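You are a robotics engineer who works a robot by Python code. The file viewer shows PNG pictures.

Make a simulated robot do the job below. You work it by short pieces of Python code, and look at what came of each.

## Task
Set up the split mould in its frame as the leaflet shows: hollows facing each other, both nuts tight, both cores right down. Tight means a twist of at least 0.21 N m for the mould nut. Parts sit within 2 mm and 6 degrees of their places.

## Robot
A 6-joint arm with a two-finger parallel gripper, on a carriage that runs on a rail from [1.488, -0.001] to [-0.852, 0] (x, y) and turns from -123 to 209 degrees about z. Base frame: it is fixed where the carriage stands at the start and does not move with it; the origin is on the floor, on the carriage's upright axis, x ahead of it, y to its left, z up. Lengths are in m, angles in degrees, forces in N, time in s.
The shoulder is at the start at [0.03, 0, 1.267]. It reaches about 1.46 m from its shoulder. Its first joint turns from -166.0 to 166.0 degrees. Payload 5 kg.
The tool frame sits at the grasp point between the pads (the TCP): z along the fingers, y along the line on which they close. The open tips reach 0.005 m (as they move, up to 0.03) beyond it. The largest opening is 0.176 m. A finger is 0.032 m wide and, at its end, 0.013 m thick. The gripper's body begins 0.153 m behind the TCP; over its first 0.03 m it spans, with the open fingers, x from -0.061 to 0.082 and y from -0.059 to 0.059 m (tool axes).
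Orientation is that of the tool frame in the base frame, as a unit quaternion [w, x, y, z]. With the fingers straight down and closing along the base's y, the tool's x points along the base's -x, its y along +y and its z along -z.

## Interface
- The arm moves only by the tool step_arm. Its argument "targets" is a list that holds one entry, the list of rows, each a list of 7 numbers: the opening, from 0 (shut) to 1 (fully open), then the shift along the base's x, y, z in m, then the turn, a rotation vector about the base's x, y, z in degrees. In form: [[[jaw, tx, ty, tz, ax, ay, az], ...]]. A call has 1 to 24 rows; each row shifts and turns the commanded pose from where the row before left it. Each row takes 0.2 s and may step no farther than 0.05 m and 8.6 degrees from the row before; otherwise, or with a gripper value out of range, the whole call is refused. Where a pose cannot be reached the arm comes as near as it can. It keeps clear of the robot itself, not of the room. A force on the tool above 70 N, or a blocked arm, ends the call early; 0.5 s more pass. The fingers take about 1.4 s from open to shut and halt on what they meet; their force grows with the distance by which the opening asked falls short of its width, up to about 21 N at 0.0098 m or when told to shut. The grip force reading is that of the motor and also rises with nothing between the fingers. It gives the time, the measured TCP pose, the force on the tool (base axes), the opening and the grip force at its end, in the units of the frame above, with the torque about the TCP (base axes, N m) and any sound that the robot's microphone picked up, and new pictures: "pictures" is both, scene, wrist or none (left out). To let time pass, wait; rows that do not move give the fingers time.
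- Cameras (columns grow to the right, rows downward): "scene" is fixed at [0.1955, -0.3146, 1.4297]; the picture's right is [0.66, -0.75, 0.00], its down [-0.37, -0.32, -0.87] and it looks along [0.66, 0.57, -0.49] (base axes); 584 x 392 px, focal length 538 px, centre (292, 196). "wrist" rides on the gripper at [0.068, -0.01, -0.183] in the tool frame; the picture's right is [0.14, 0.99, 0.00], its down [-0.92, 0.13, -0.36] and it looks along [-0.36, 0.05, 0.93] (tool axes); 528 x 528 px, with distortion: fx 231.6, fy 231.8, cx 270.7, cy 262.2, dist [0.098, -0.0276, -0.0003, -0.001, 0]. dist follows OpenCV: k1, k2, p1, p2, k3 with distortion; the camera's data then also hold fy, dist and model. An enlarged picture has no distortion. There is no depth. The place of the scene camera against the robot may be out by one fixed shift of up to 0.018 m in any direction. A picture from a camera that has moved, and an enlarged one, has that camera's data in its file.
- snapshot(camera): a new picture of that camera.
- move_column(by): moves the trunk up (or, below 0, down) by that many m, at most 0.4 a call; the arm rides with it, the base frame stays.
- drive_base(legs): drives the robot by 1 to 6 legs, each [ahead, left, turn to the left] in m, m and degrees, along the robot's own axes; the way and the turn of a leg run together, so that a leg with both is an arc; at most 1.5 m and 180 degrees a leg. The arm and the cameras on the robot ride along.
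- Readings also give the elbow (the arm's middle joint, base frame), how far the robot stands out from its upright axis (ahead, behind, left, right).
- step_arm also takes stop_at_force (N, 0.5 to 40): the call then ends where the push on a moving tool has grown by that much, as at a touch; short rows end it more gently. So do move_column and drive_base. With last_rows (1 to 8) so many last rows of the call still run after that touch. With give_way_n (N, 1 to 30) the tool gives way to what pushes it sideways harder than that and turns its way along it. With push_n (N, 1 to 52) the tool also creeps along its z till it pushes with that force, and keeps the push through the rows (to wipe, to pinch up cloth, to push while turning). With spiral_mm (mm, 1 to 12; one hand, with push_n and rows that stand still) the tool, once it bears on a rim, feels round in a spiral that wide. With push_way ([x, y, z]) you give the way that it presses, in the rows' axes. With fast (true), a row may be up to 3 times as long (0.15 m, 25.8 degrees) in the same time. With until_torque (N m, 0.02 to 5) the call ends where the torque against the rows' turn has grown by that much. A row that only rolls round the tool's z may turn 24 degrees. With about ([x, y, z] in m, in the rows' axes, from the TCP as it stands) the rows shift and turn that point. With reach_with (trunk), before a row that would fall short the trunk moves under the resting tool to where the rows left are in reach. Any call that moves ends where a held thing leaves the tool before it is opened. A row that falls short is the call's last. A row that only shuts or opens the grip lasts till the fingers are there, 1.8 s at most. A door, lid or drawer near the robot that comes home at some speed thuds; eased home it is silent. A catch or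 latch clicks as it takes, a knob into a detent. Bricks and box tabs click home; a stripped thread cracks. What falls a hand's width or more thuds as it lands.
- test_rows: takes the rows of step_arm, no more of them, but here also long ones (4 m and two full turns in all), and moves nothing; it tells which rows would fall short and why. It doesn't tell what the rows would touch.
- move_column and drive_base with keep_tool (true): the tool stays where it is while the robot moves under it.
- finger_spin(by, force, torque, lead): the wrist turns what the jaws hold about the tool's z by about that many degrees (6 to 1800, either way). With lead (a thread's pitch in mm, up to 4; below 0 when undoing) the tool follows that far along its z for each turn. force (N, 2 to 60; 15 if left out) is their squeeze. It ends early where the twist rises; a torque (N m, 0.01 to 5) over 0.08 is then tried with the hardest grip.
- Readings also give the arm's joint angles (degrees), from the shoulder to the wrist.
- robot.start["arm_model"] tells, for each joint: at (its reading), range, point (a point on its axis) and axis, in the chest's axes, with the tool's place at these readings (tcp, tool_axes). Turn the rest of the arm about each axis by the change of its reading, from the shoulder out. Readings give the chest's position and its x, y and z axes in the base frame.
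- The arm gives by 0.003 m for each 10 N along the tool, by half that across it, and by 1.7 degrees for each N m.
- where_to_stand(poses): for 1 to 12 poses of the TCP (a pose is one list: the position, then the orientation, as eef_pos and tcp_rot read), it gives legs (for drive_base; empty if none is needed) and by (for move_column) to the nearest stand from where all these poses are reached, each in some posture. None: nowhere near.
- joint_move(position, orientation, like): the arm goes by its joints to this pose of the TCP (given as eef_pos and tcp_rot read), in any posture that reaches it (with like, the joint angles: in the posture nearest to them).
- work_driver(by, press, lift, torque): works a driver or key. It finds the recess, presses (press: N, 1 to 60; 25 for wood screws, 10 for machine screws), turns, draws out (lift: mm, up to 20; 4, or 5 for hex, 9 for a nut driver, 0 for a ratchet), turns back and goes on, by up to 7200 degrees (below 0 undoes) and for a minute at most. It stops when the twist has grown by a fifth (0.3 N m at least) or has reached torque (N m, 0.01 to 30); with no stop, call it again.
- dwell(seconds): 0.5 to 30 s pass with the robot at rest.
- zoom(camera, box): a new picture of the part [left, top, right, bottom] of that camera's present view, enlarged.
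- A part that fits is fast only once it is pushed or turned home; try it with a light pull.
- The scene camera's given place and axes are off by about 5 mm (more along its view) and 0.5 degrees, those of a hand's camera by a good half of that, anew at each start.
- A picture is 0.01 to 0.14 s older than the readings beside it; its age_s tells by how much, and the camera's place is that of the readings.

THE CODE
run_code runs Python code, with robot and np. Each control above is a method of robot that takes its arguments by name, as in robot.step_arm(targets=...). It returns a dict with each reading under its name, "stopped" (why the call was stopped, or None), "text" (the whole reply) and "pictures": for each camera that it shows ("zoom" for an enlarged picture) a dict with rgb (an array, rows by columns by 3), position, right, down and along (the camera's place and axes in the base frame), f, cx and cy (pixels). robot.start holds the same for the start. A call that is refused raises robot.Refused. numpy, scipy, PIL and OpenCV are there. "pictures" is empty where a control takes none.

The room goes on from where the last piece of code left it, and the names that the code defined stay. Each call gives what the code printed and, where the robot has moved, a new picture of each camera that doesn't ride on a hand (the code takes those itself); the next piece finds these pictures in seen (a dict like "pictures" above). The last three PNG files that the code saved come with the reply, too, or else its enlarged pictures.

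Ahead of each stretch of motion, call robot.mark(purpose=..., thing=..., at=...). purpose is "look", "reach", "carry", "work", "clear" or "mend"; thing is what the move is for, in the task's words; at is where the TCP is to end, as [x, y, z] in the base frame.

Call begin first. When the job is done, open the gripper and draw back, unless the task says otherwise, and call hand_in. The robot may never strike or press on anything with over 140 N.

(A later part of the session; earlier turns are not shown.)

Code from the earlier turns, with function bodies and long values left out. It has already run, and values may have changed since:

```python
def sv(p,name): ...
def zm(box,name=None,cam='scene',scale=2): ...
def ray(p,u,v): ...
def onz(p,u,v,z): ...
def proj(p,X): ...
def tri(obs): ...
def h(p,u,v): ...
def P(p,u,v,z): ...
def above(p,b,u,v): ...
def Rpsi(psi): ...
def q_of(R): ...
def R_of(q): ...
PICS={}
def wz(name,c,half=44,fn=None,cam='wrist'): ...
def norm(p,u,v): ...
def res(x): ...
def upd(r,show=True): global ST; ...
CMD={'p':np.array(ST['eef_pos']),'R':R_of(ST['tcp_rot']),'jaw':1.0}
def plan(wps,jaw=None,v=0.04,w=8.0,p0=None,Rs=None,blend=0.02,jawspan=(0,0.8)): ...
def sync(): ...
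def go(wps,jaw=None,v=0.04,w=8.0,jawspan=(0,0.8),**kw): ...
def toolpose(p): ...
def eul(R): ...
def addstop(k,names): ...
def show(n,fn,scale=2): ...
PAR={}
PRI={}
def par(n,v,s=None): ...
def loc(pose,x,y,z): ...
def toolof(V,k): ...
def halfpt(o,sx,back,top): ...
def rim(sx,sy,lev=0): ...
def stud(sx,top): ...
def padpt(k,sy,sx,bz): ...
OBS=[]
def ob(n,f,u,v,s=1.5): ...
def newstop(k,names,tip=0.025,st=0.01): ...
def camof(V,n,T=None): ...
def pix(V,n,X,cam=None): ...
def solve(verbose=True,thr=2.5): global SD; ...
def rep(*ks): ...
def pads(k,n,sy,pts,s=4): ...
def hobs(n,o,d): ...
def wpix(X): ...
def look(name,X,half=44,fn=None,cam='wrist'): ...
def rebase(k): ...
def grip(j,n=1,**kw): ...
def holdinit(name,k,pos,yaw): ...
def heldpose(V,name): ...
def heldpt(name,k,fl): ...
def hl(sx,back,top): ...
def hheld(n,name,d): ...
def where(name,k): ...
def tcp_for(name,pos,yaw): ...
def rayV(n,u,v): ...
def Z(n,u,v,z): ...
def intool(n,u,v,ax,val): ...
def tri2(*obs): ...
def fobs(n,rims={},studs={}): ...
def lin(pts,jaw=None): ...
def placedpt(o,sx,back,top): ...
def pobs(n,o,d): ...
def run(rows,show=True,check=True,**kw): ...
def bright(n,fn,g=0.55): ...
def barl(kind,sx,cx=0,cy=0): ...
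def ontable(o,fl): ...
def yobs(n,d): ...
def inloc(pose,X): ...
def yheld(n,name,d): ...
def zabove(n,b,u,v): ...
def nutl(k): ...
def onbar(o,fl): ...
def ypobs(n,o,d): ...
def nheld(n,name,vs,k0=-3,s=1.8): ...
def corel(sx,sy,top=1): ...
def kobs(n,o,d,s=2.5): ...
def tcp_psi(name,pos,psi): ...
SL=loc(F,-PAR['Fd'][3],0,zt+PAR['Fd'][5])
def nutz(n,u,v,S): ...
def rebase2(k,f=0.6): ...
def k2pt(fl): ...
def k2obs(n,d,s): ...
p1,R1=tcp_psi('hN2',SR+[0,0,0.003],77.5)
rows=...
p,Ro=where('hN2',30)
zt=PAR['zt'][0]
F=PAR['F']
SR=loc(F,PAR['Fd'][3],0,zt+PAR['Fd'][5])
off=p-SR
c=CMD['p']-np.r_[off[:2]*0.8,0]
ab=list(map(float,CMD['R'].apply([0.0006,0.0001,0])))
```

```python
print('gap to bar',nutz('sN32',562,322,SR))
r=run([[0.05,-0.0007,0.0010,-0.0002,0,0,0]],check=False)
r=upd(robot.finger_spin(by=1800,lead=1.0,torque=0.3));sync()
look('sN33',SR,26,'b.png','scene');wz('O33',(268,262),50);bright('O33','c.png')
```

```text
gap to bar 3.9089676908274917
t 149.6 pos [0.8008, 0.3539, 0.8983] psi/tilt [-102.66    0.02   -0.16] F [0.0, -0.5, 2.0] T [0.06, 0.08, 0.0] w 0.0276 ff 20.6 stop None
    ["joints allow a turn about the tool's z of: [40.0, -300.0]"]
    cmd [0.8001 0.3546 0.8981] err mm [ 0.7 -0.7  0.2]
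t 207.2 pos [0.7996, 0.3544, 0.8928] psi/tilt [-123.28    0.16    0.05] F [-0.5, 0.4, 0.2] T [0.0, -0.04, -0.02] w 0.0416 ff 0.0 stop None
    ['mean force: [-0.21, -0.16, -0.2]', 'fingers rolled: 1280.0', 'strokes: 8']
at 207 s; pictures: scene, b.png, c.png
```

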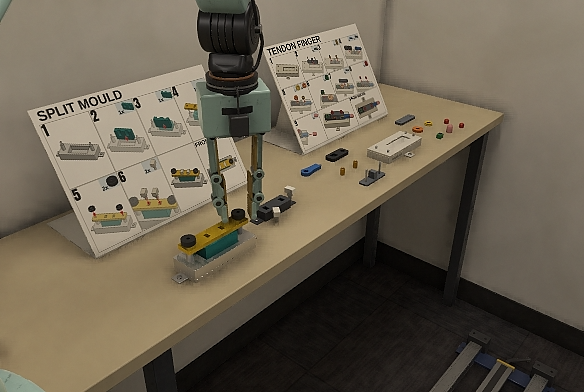

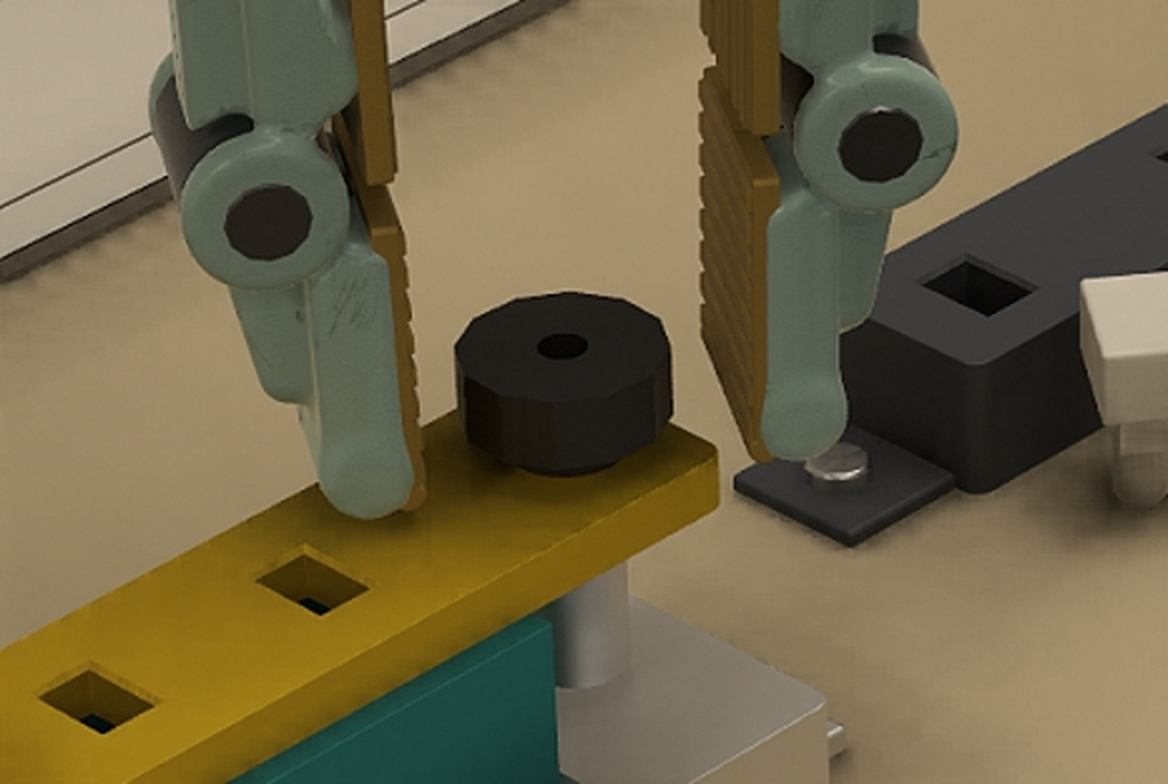

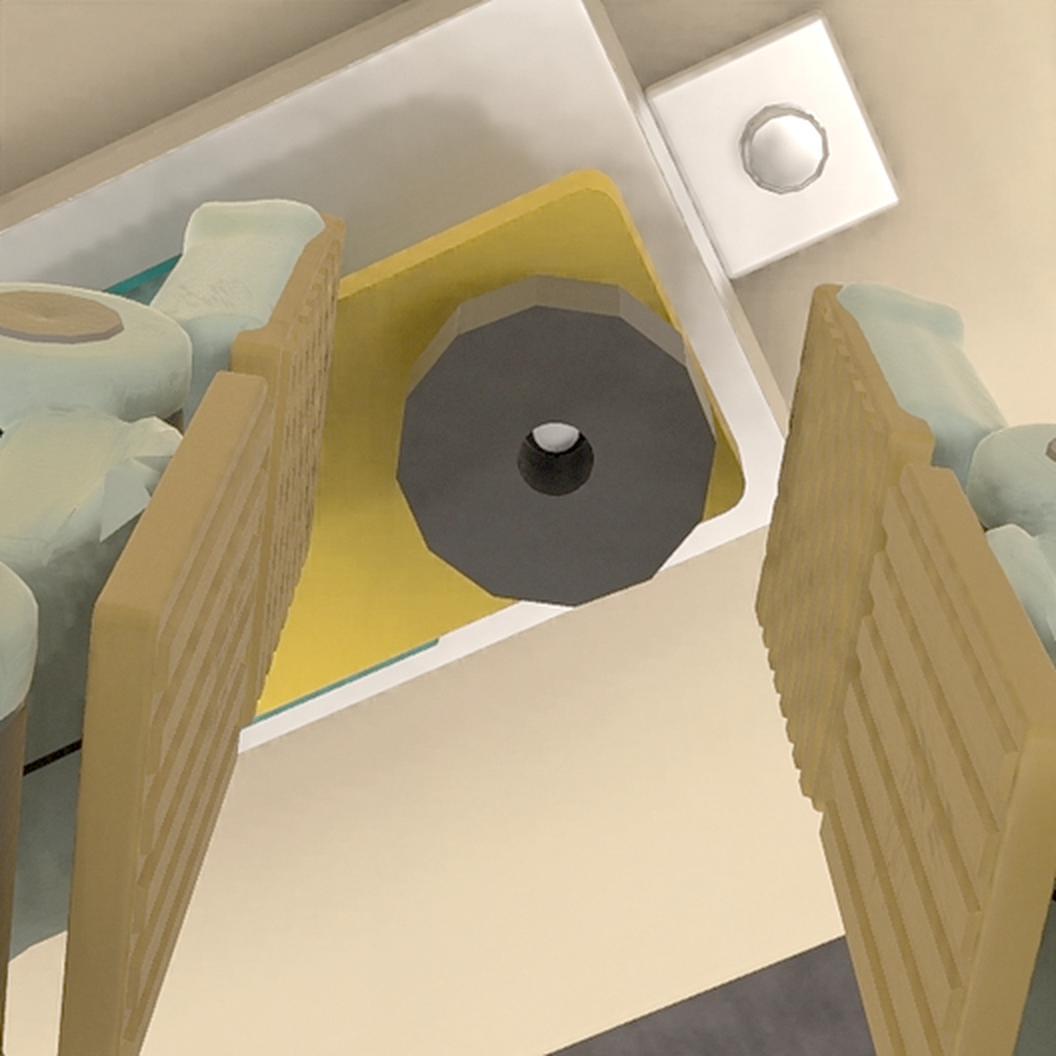

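```python
print('gap to bar',nutz('sN33',562.5,346,SR))
r=upd(robot.finger_spin(by=540,lead=1.0,torque=0.3));sync()
look('sN34',SR,26,'b.png','scene');wz('O34',(268,262),50);bright('O34','c.png');sv(robot.snapshot(camera='wrist')['pictures']['wrist'],'a.png')
```

```text
gap to bar 0.3052188785480636
t 240.0 pos [0.7994, 0.3545, 0.8929] psi/tilt [129.69   0.16   0.2 ] F [0.0, 0.8, -0.1] T [-0.03, 0.0, -0.03] w 0.0416 ff 0.1 stop the twist at the wrist rose to the torque asked for
    ['mean force: [-0.19, 0.03, -0.3]', 'fingers rolled: 212.0', 'strokes: 6', 'stopped: the twist at the wrist rose to the torque asked for']
at 240 s; pictures: scene, b.png, c.png, a.png
```

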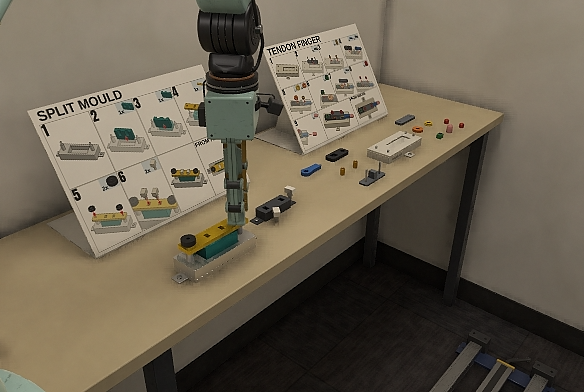

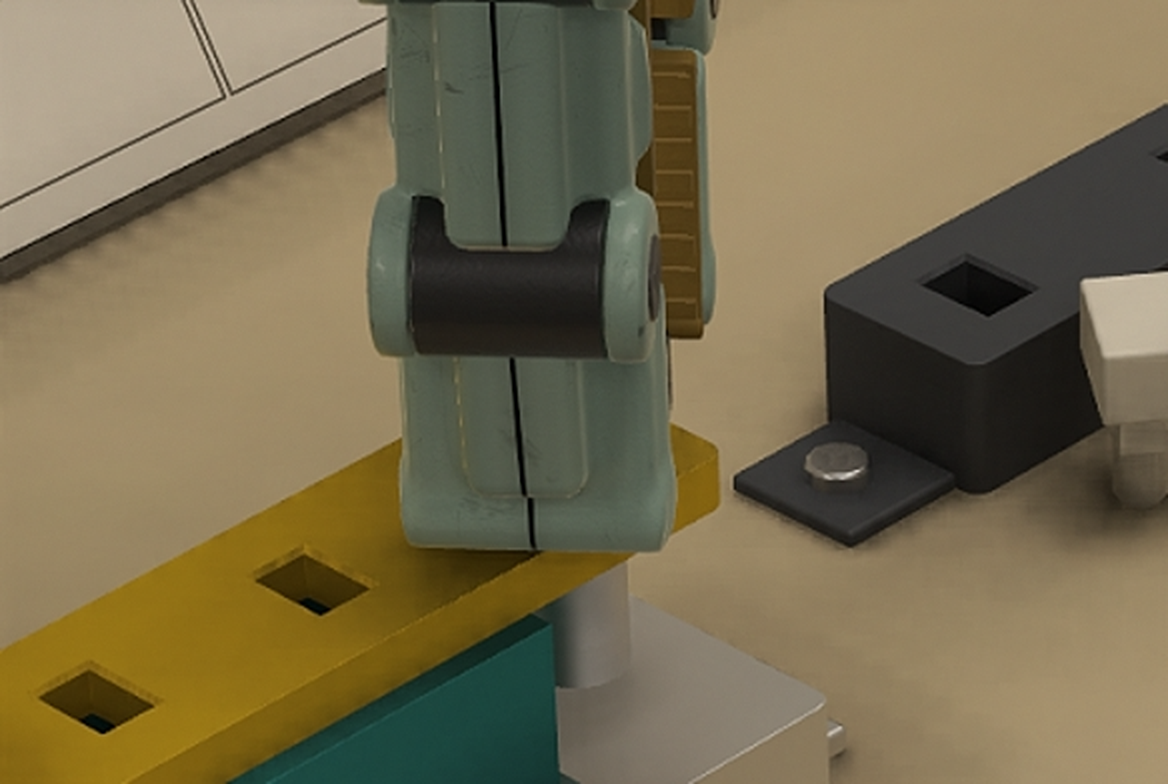

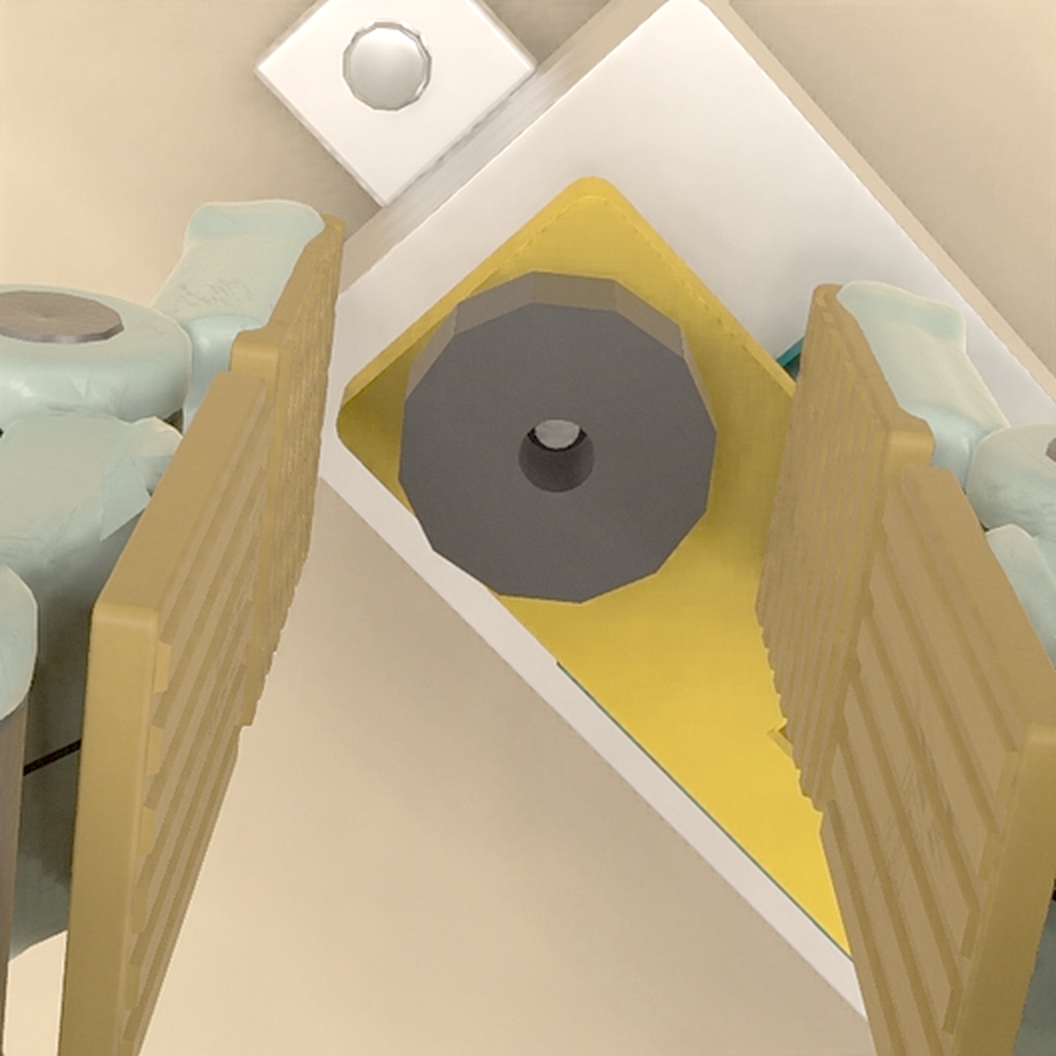

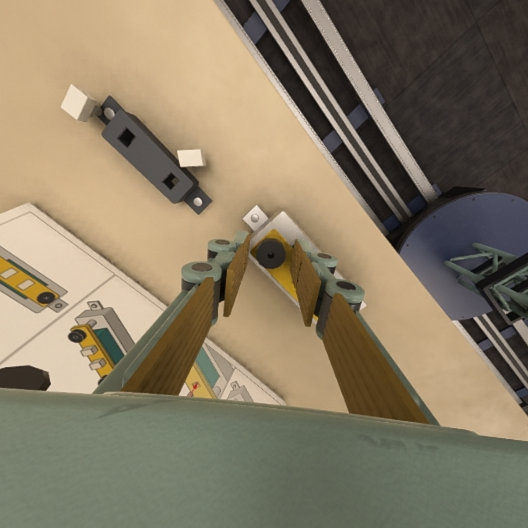

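```python
zt=PAR['zt'][0];psiK=np.degrees(PAR['K1'][2])+180
gK=np.array([PAR['K1'][0],PAR['K1'][1],zt+0.0234+0.0299]);print(gK,psiK)
c=CMD['p'].copy();CMD['jaw']=0.236
robot.mark(purpose='reach',thing='first core',at=list(map(float,gK)))
rows=[[0.236,0,0,.006,0,0,0]]+plan([(c+[0,0,0.030],None),([gK[0]-0.02,gK[1],0.912],psiK),(gK+[0,0,0.035],psiK),(gK+[0,0,0.017],psiK)],jaw=0.195,v=0.028,p0=c+[0,0,.006],jawspan=(0.3,0.9))+[[0.195,0,0,-.002,0,0,0]]*2
r=run(rows)
wz('K35',(268,262),50,'a.png');look('sK35',gK+[0,0,-0.02],26,'b.png','scene');look('sF35',loc(F,0,0,0.865),40,'c.png','scene');look('F35',loc(F,0.03,0,0.865),60);
```

```text
[0.9118 0.3567 0.8517] 141.5261809887724
t 242.6 pos [0.9123, 0.3578, 0.8656] psi/tilt [141.72   0.25  -0.03] F [0.1, 0.4, -0.2] T [-0.04, 0.0, 0.0] w 0.0348 ff 0.1 stop None
    ["joints allow a turn about the tool's z of: [290.0, -50.0]"]
    cmd [0.9118 0.3567 0.8647] err mm [0.48 1.08 0.86]
at 243 s; pictures: scene, a.png, b.png, c.png
```

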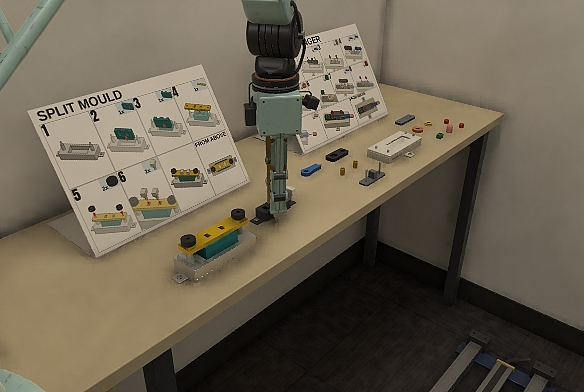

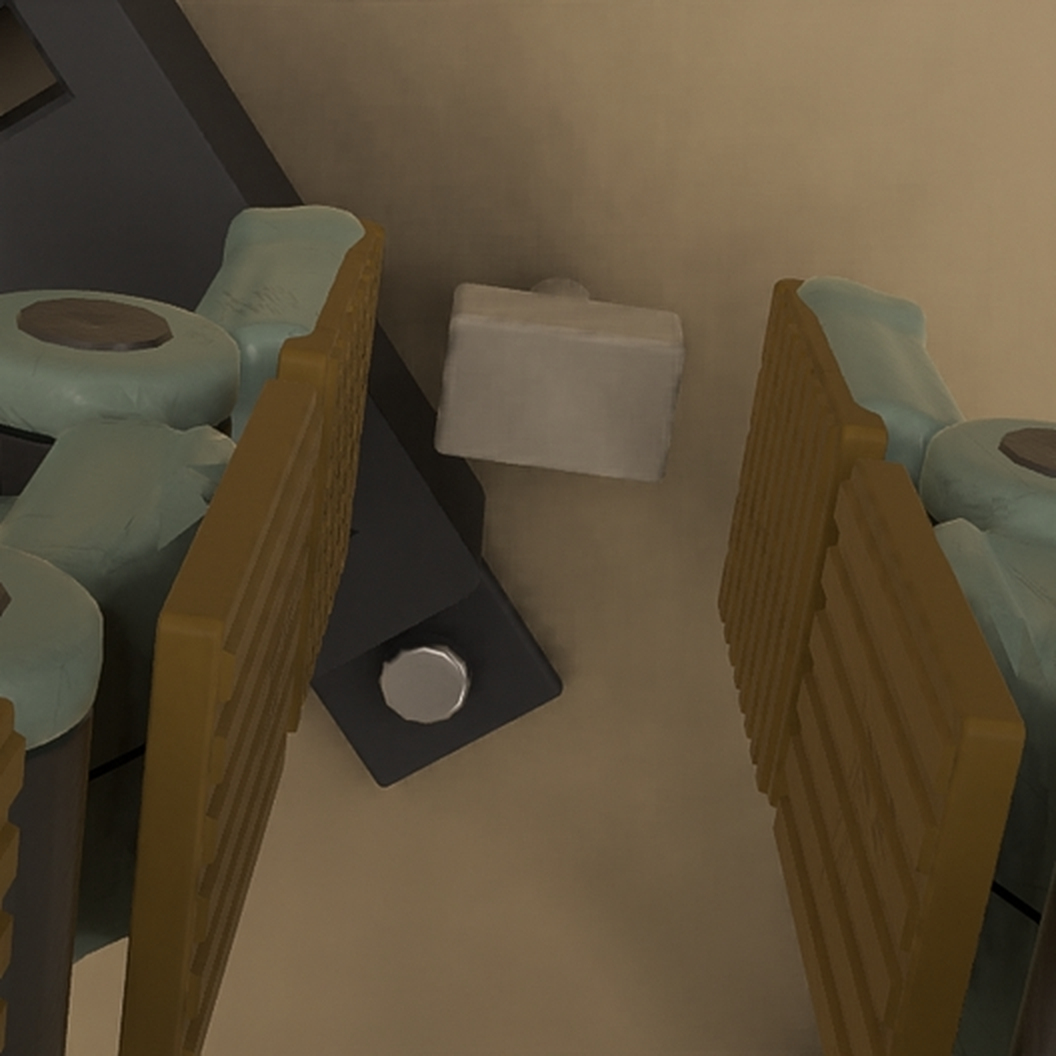

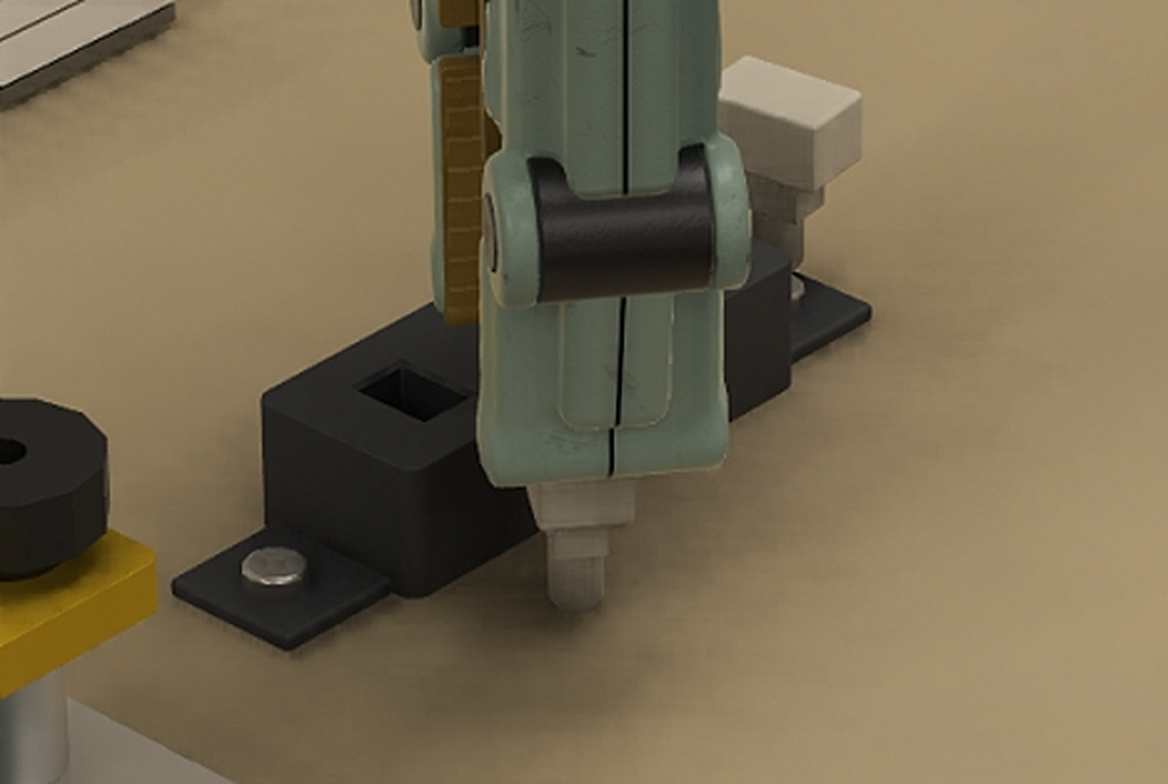

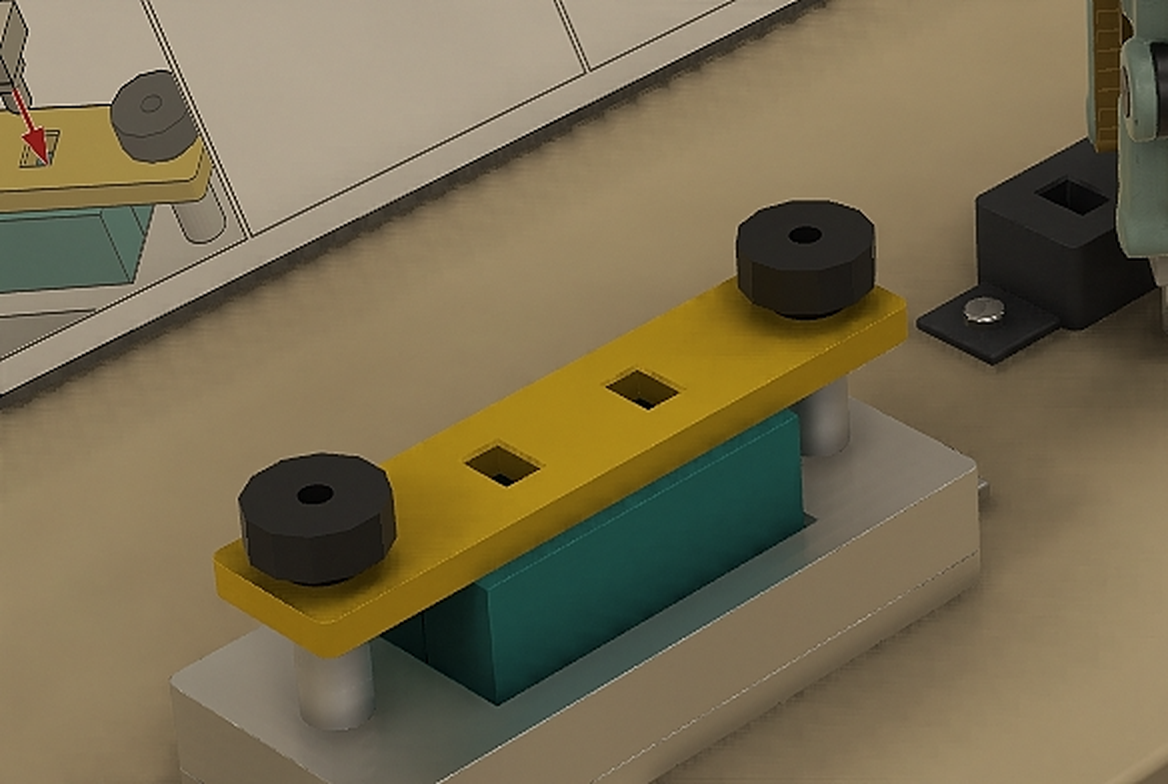

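```python
print('nut gaps',nutz('sF35',315,494,SL),nutz('sF35',805,234.5,SR))
newstop(35,['K35','sK35','sF35','F35'],.030)
kobs('K35','K1',{(1,1):(450,316),(1,-1):(684,343),(-1,-1):(661,480),(-1,1):(436,451),(1,1,0):(457,284),(1,-1,0):(680,312)})
pads(35,'K35',-1,[(385,228)],3.5);pads(35,'K35',1,[(776,282),(718,606)],3.5)
solve(thr=3.4);rep('K1','Kd');t,R=toolof(PAR,35);print(t,eul(R),'core in tool',R.inv().apply(np.r_[PAR['K1'][:2],PAR['zt'][0]+.027]-t)*1000)
rebase2(35,0.8)
zt=PAR['zt'][0];psiK=np.degrees(PAR['K1'][2])+180
gK=np.array([PAR['K1'][0],PAR['K1'][1],zt+0.0234+0.0299])
r=run(lin([(gK+[0,0,0.005],Rpsi(psiK),2),(gK,Rpsi(psiK),2)],jaw=0.165),stop_at_force=4)
wz('K36',(268,262),50,'a.png');look('sK36',gK+[0,0,-0.02],26,'b.png','scene');
```

```text
nut gaps 0.41045655722604657 0.34586213574727687
rms 0.7255304589491973 cost 364.664662008342
K1 [ 911.73  356.72 -665.66] +- [0.21 0.2  5.32]
Kd [ 6.72 10.79 30.4  19.31] +- [0.05 0.06 0.31 0.43]
[0.9121 0.3569 0.8652] [141.7075   0.1997   0.0127] core in tool [-0.0395  0.2672 39.6929]
offset mm [0.25 0.17 0.42] deg [0.01 0.2  0.18]
t 243.9 pos [0.9112, 0.3577, 0.8531] psi/tilt [141.72   0.25  -0.03] F [-0.7, 0.0, 0.1] T [0.03, 0.0, -0.03] w 0.0291 ff 0.1 stop None
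    ["joints allow a turn about the tool's z of: [290.0, -50.0]"]
    cmd [0.9117 0.3567 0.8518] err mm [-0.53  0.98  1.33]
at 244 s; pictures: scene, a.png, b.png
```

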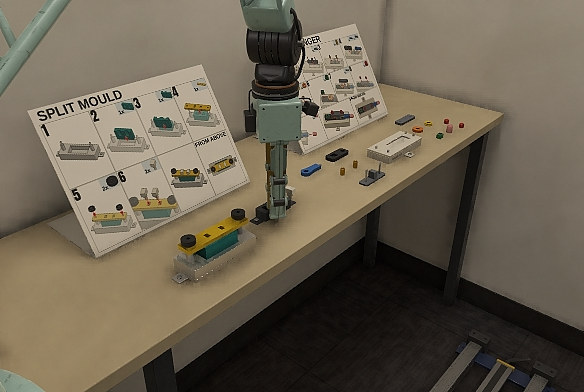

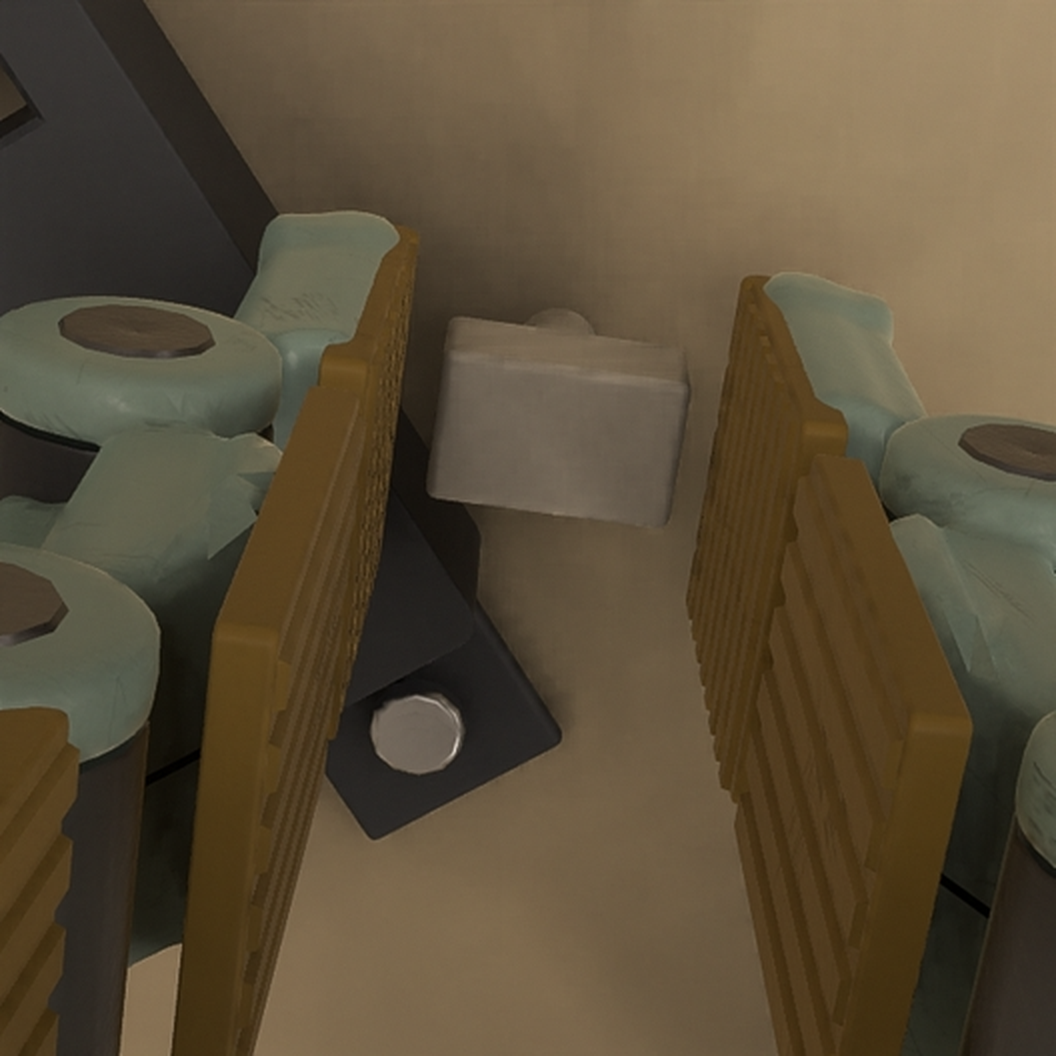

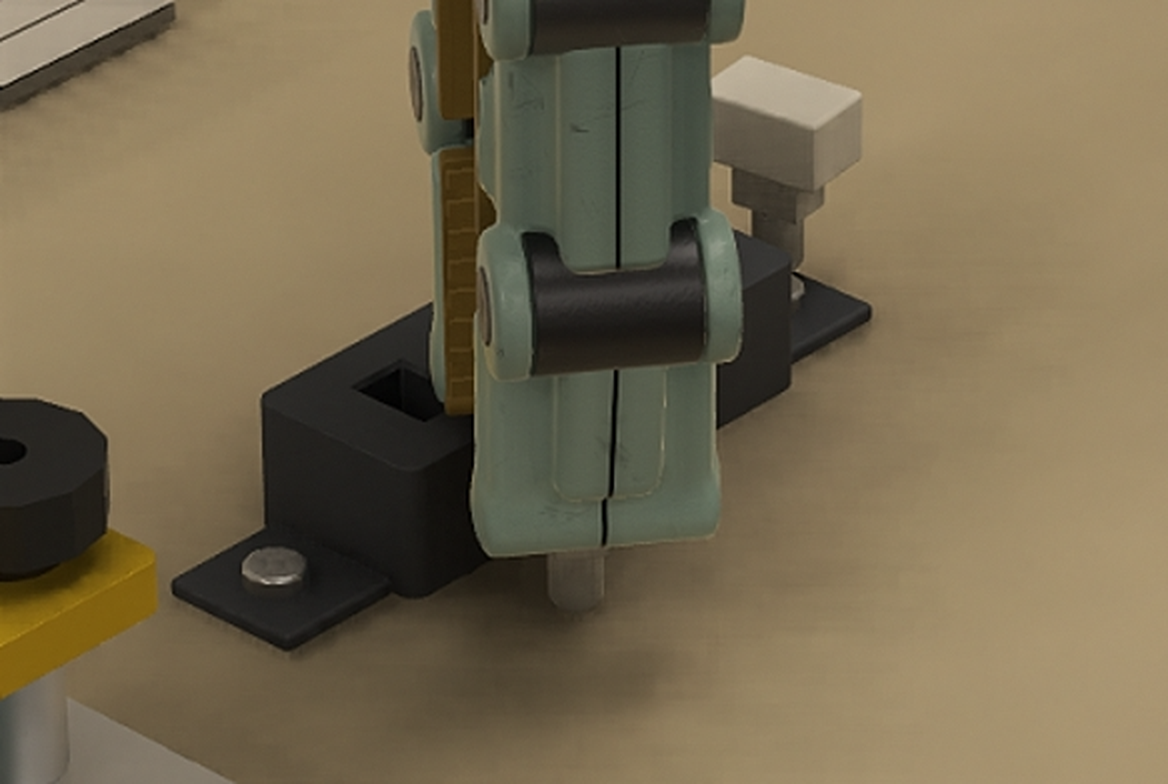

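```python
r=run([[0.03,0,0,0,0,0,0]])
wz('K37',(268,262),50,'a.png');look('sK37',gK+[0,0,-0.02],26,'b.png','scene');
```

```text
t 244.6 pos [0.9112, 0.3578, 0.8531] psi/tilt [141.72   0.25  -0.03] F [-0.7, 0.3, 0.8] T [0.01, -0.02, -0.01] w 0.022 ff 20.5 stop None
    ['mean force: [0.19, 0.23, -0.39]', "joints allow a turn about the tool's z of: [290.0, -50.0]"]
    cmd [0.9117 0.3567 0.8518] err mm [-0.53  1.08  1.33]
at 245 s; pictures: scene, a.png, b.png
```

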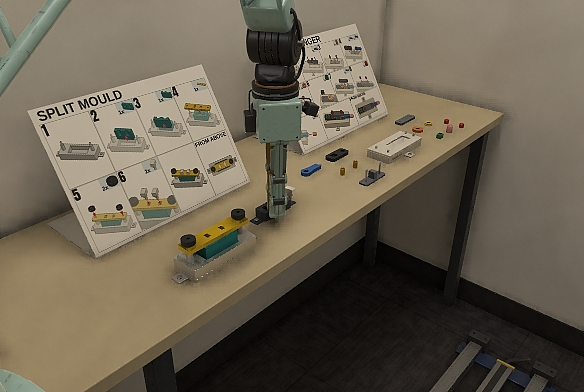

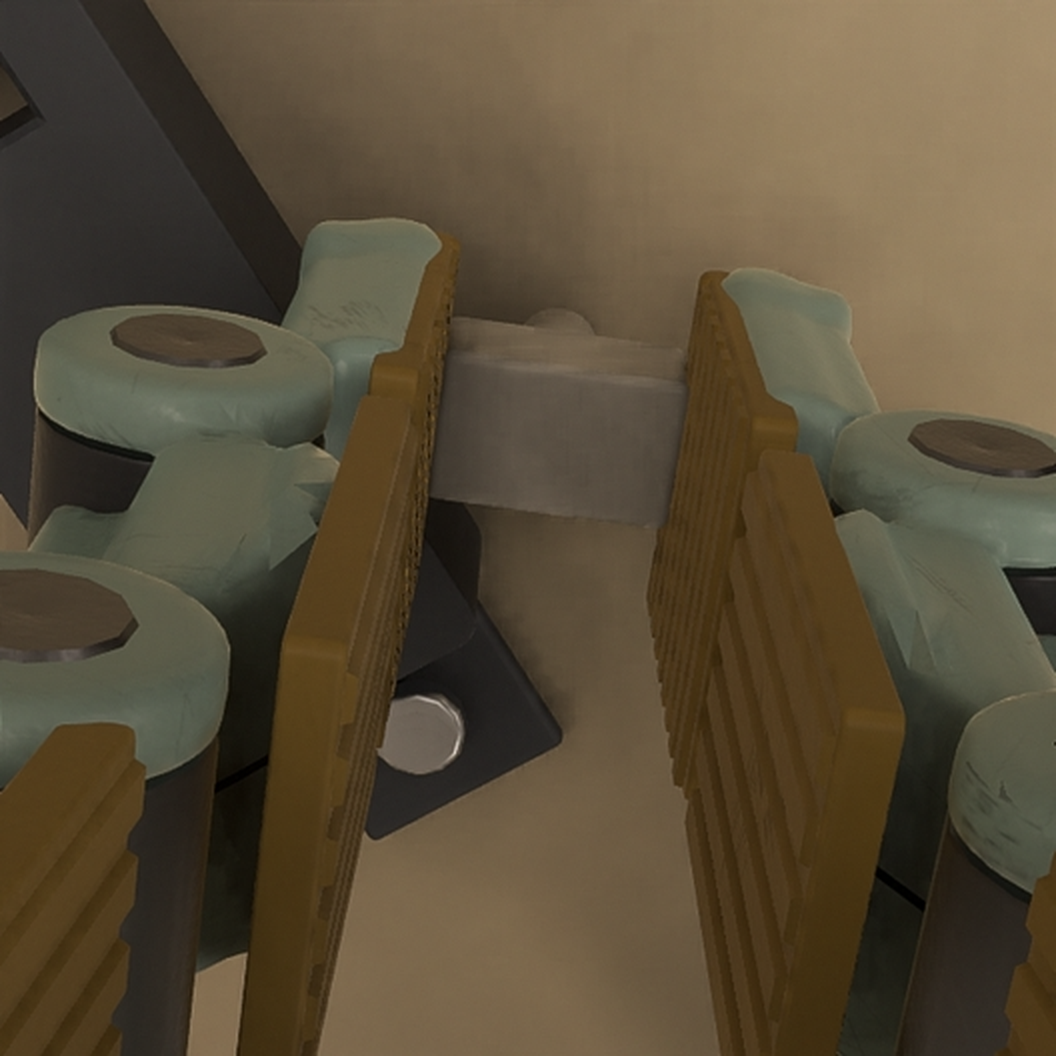

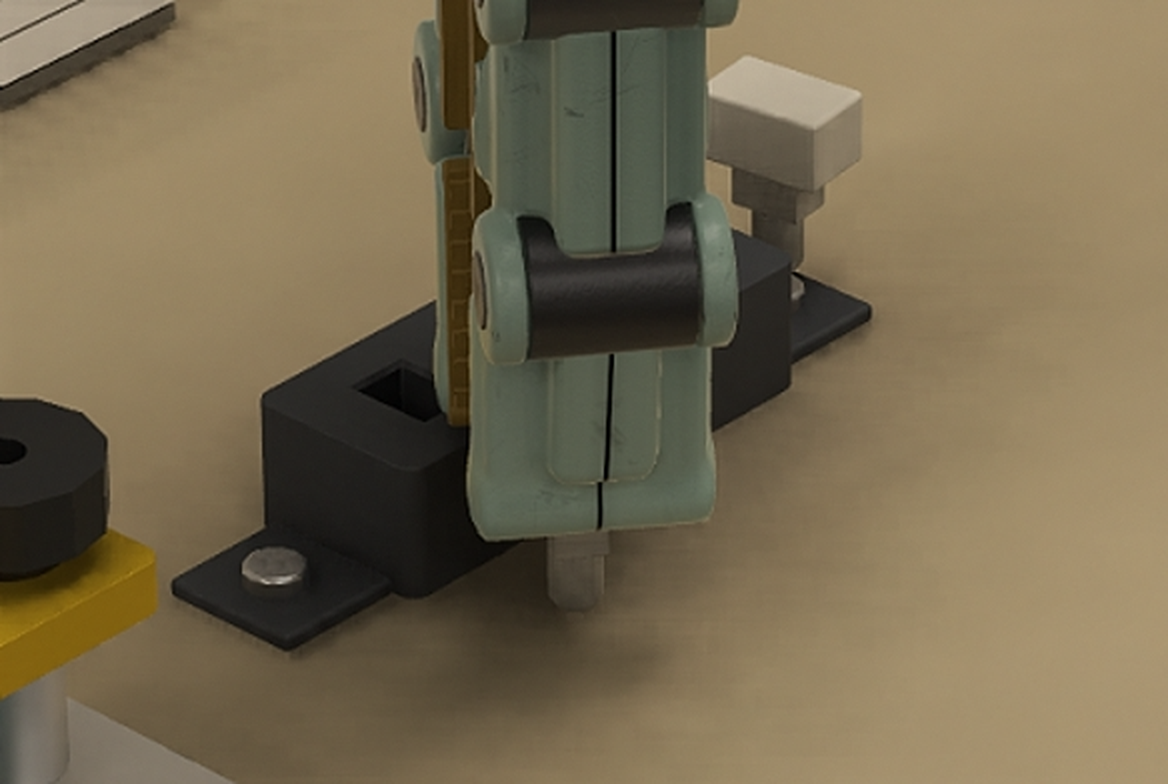

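```python
newstop(36,['K36','sK36'],.0297)
kobs('K36','K1',{(1,1):(443,351),(1,-1):(690,380),(-1,-1):(667,526),(-1,1):(428,495),(1,1,0):(451,317),(1,-1,0):(685,346)})
solve(thr=3.4)
holdinit('hK1',36,[PAR['K1'][0],PAR['K1'][1],PAR['zt'][0]],PAR['K1'][2]);PRI['hK1']=(PRI['hK1'][0],np.array([.006,.006,.02,.002,.002,.0006]))
def kheld(n,name,d,s=2.5):
    for k,uv in d.items(): ob(n,heldpt(name,PICS[n]['stop'],corel(*k)),*uv,s)
print(PAR['hK1']*1000,(toolof(PAR,36)[0]-CMD['p'])*1000)
def slot(sx): return loc(PAR['Yp'],sx*PAR['Yd'][2],0,PAR['zt'][0]+PAR['Fd'][6]+PAR['half'][2]+PAR['Yz'][0]+PAR['Yd'][0])
p1,R1=tcp_for('hK1',slot(-1)+[0,0,0.003],PAR['Yp'][2]);print(slot(-1),p1,eul(R1))
robot.mark(purpose='carry',thing='first core',at=list(map(float,p1-[0,0,0.0223])))
c=CMD['p'].copy();zc=p1[2]+0.026
rows=[[0.03,0,0,.003,0,0,0]]+plan([(c+[0,0,0.04],None),([0.865,0.356,zc],158),([p1[0]+0.012,p1[1],zc],R1),(p1+[0,0,0.014],R1),(p1+[0,0,0.003],R1)],v=0.026,w=6,p0=c+[0,0,.003])+[[0.03,0,0,-.0015,0,0,0]]*2
print(c+np.cumsum(np.array(rows)[:,1:4],0))
r=run(rows)
wz('K38',(268,250),62,'a.png');look('sK38',slot(-1)+[0.008,0,0.012],24,'b.png','scene');wz('O38',(268,262),50,'c.png');
```

```text
rms 0.7242835007952867 cost 368.52395797002464
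[ 0.      0.      0.      0.4244  0.0953 53.8564] [-0.161   0.3443  0.6032]
[0.7198 0.3555 0.8592] [0.7196 0.3557 0.9161] [179.6375   0.1786  -0.1306]
[[0.9117 0.3567 0.8548]
 [0.9117 0.3567 0.863 ]
 [0.9099 0.3567 0.8848]
 [0.8985 0.3565 0.9059]
 [0.8813 0.3563 0.9245]
 [0.862  0.356  0.9387]
 [0.8378 0.3559 0.9421]
 [0.8119 0.3559 0.9421]
 [0.7861 0.3558 0.9421]
 [0.7603 0.3557 0.9421]
 [0.7357 0.3557 0.9392]
 [0.7216 0.3557 0.9265]
 [0.7196 0.3557 0.9191]
 [0.7196 0.3557 0.9176]
 [0.7196 0.3557 0.9161]]
t 247.9 pos [0.7189, 0.356, 0.9157] psi/tilt [179.66   0.34  -0.11] F [0.5, 0.5, -0.3] T [-0.01, -0.01, 0.01] w 0.022 ff 20.9 stop None
    ["joints allow a turn about the tool's z of: [320.0, -20.0]"]
    cmd [0.7196 0.3557 0.9161] err mm [-0.69  0.32 -0.4 ]
at 248 s; pictures: scene, a.png, b.png, c.png
```

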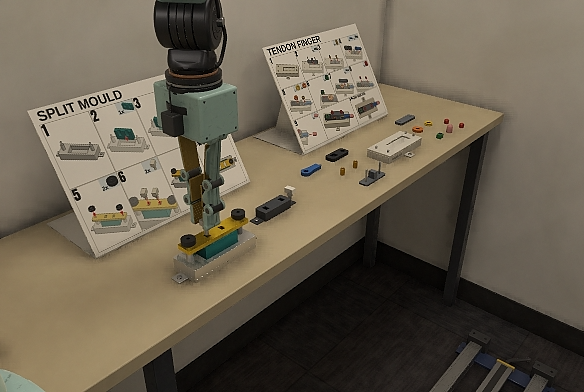

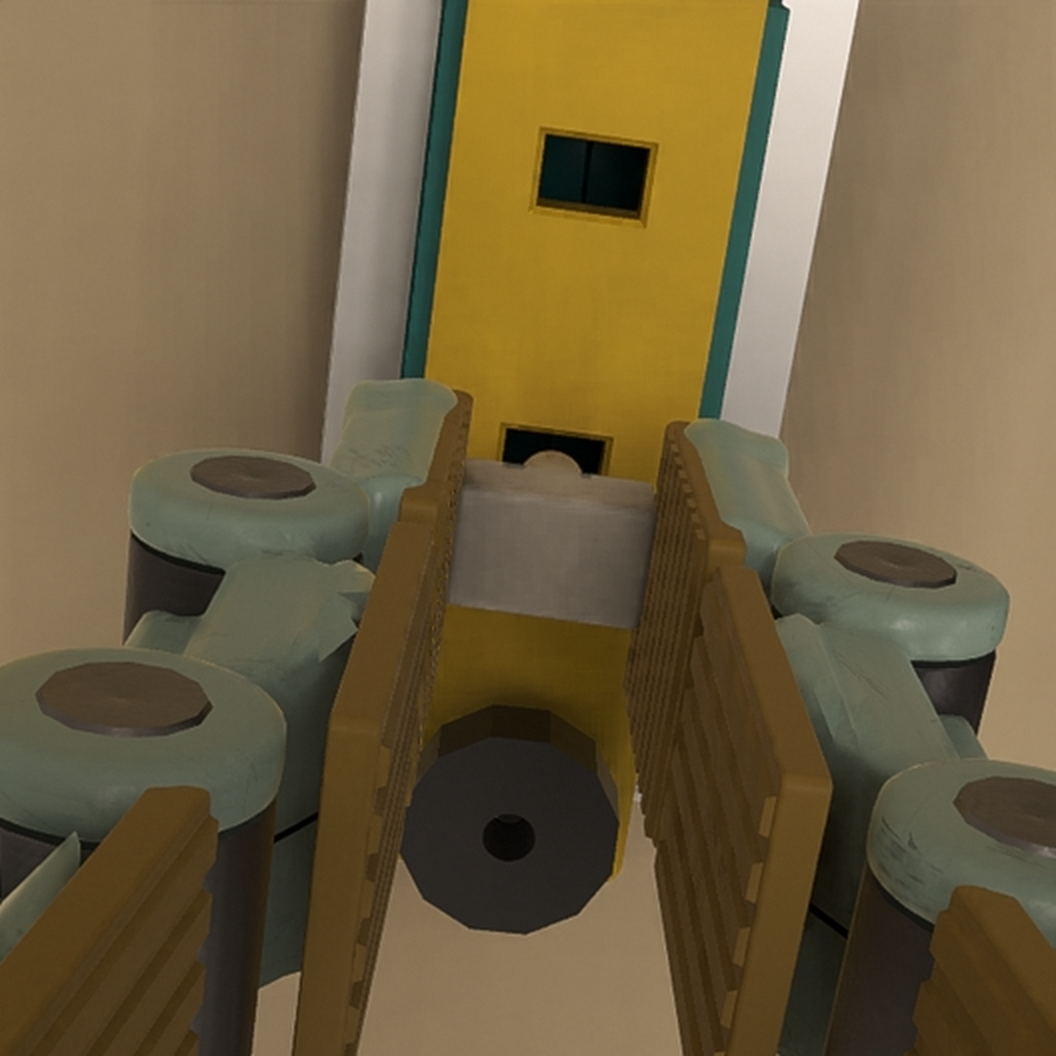

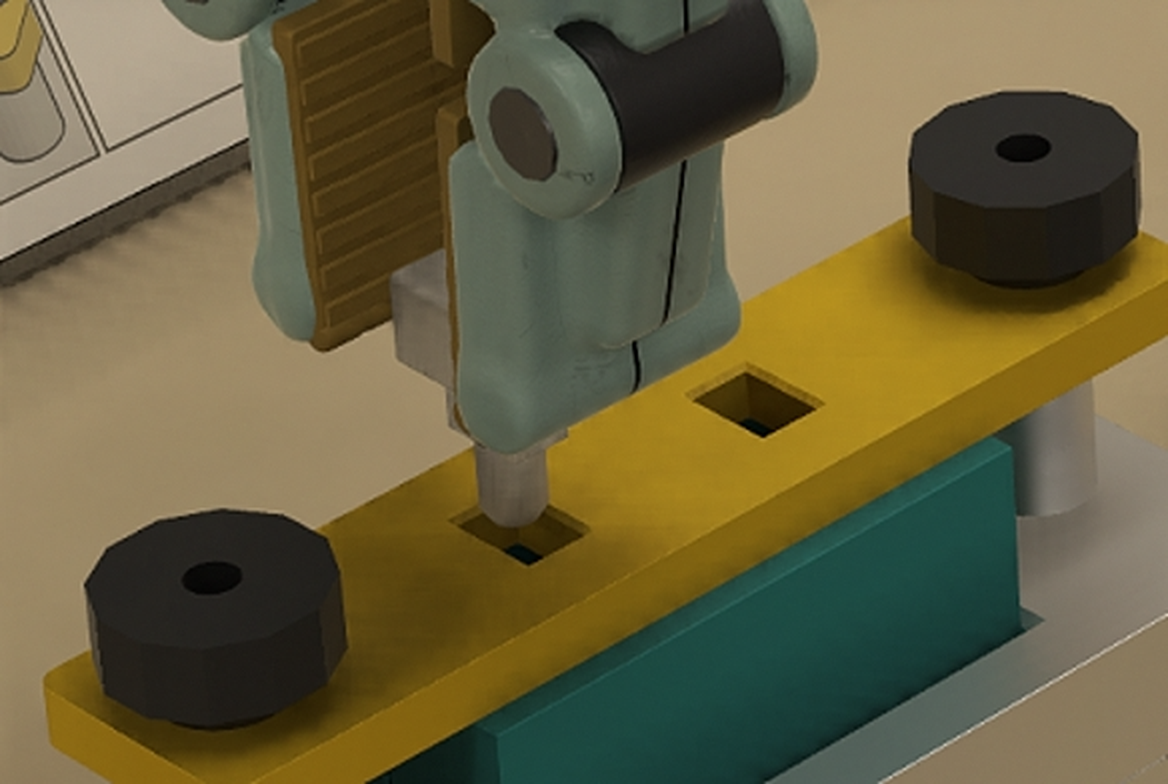

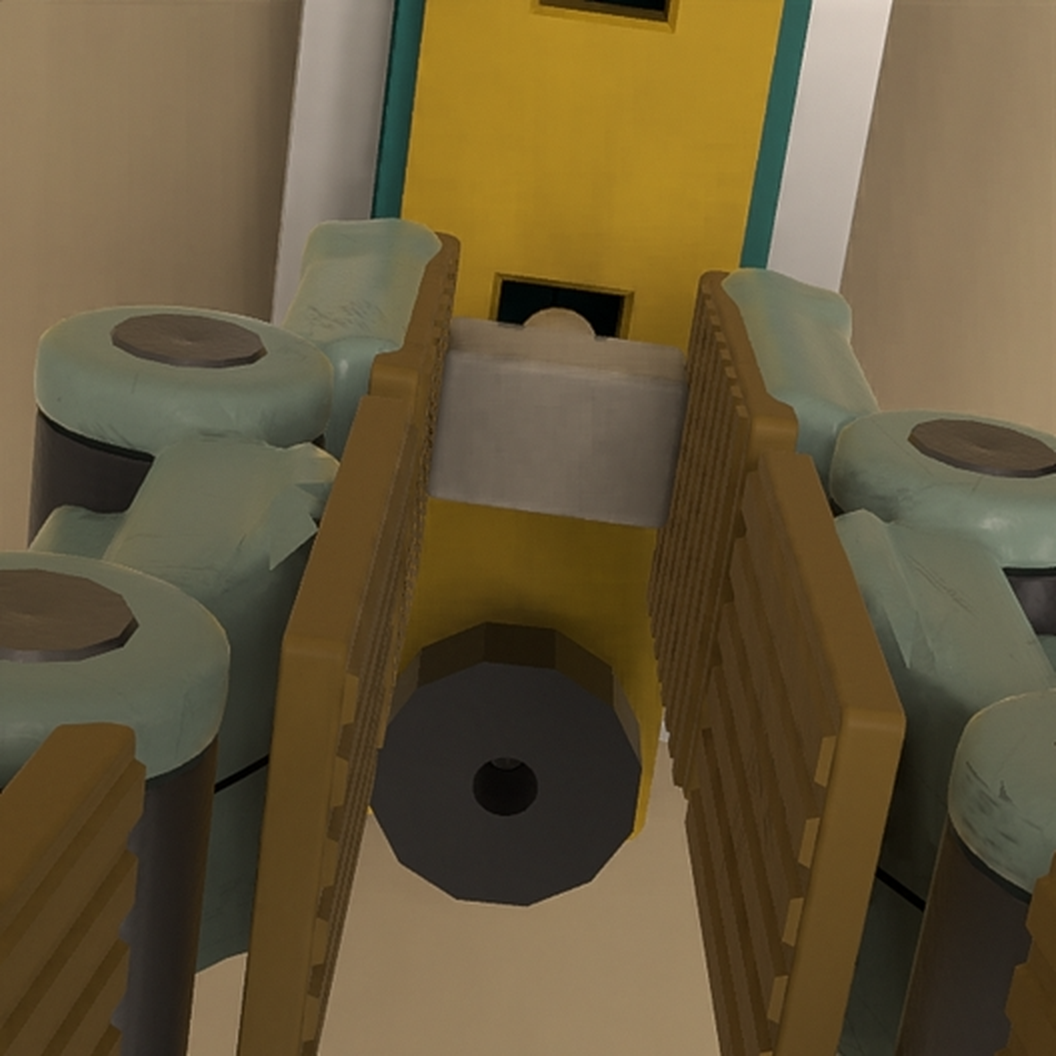

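```python
newstop(38,['K38','sK38','O38'],.0293)
kheld('O38','hK1',{(1,1):(443,351),(1,-1):(690,380),(-1,-1):(667,526),(-1,1):(428,495),(1,1,0):(451,317),(1,-1,0):(685,346)})
kheld('K36','hK1',{(1,1):(443,351),(1,-1):(690,380),(-1,-1):(667,526),(-1,1):(428,495)})
kheld('sK38','hK1',{(-1,1):(390,274),(-1,1,0):(396,358)},3)
ob('sK38',heldpt('hK1',38,lambda V:np.zeros(3)),515,514,3)
ypobs('K38','Yp',{('r',1,1,1):(540,126),('r',1,1,-1):(659,142),('r',1,-1,-1):(647,228),('r',1,-1,1):(528,212)})
ypobs('O38','Yp',{('r',-1,1,1):(496,273),('r',-1,1,-1):(635,291)})
solve(thr=3.4);rep('hK1','Yp');p,Ro=where('hK1',38);off=p-slot(-1);print('off',off*1000)
assert np.abs(off[:2]).max()<0.0015
rebase2(38,0.8)
pts=[(tcp_for('hK1',slot(-1)+[0,0,dz],PAR['Yp'][2]))+(n,) for dz,n in[(0.0005,2),(-0.004,2),(-0.011,2),(-0.014,2),(-0.0185,2),(-0.0205,2)]]
r=run(lin(pts),stop_at_force=6);print(pts[-1][0])
look('sK39',slot(-1)+[0.008,0,0.012],24,'b.png','scene');wz('O39',(268,262),50,'c.png');wz('K39',(268,250),62,'a.png');
```

```text
rms 0.7171011861407433 cost 374.35349544083954
hK1 [-1.46 -2.76 -5.62  0.37  0.14 53.82] +- [5.46 5.5  5.89 0.21 0.19 0.43]
Yp [737.83 355.48  -0.06] +- [0.14 0.14 2.1 ]
tool [0.7192 0.3559 0.9153] [179.6819   0.2936  -0.1746] | obj [719.26 355.57 861.49] yaw 0.34 up [0.27 0.13]
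off [-0.5177  0.0915  2.2   ]
offset mm [-0.42  0.19 -0.78] deg [-0.04  0.12  0.04]
t 250.5 pos [0.7205, 0.356, 0.8942] psi/tilt [179.31  -0.     0.34] F [-1.5, -0.7, -0.2] T [-0.07, 0.05, 0.01] w 0.022 ff 20.2 stop None
    ["joints allow a turn about the tool's z of: [320.0, -20.0]"]
    cmd [0.7194 0.3557 0.8926] err mm [1.07 0.33 1.59]
[0.7194 0.3557 0.8926]
at 251 s; pictures: scene, b.png, c.png, a.png
```

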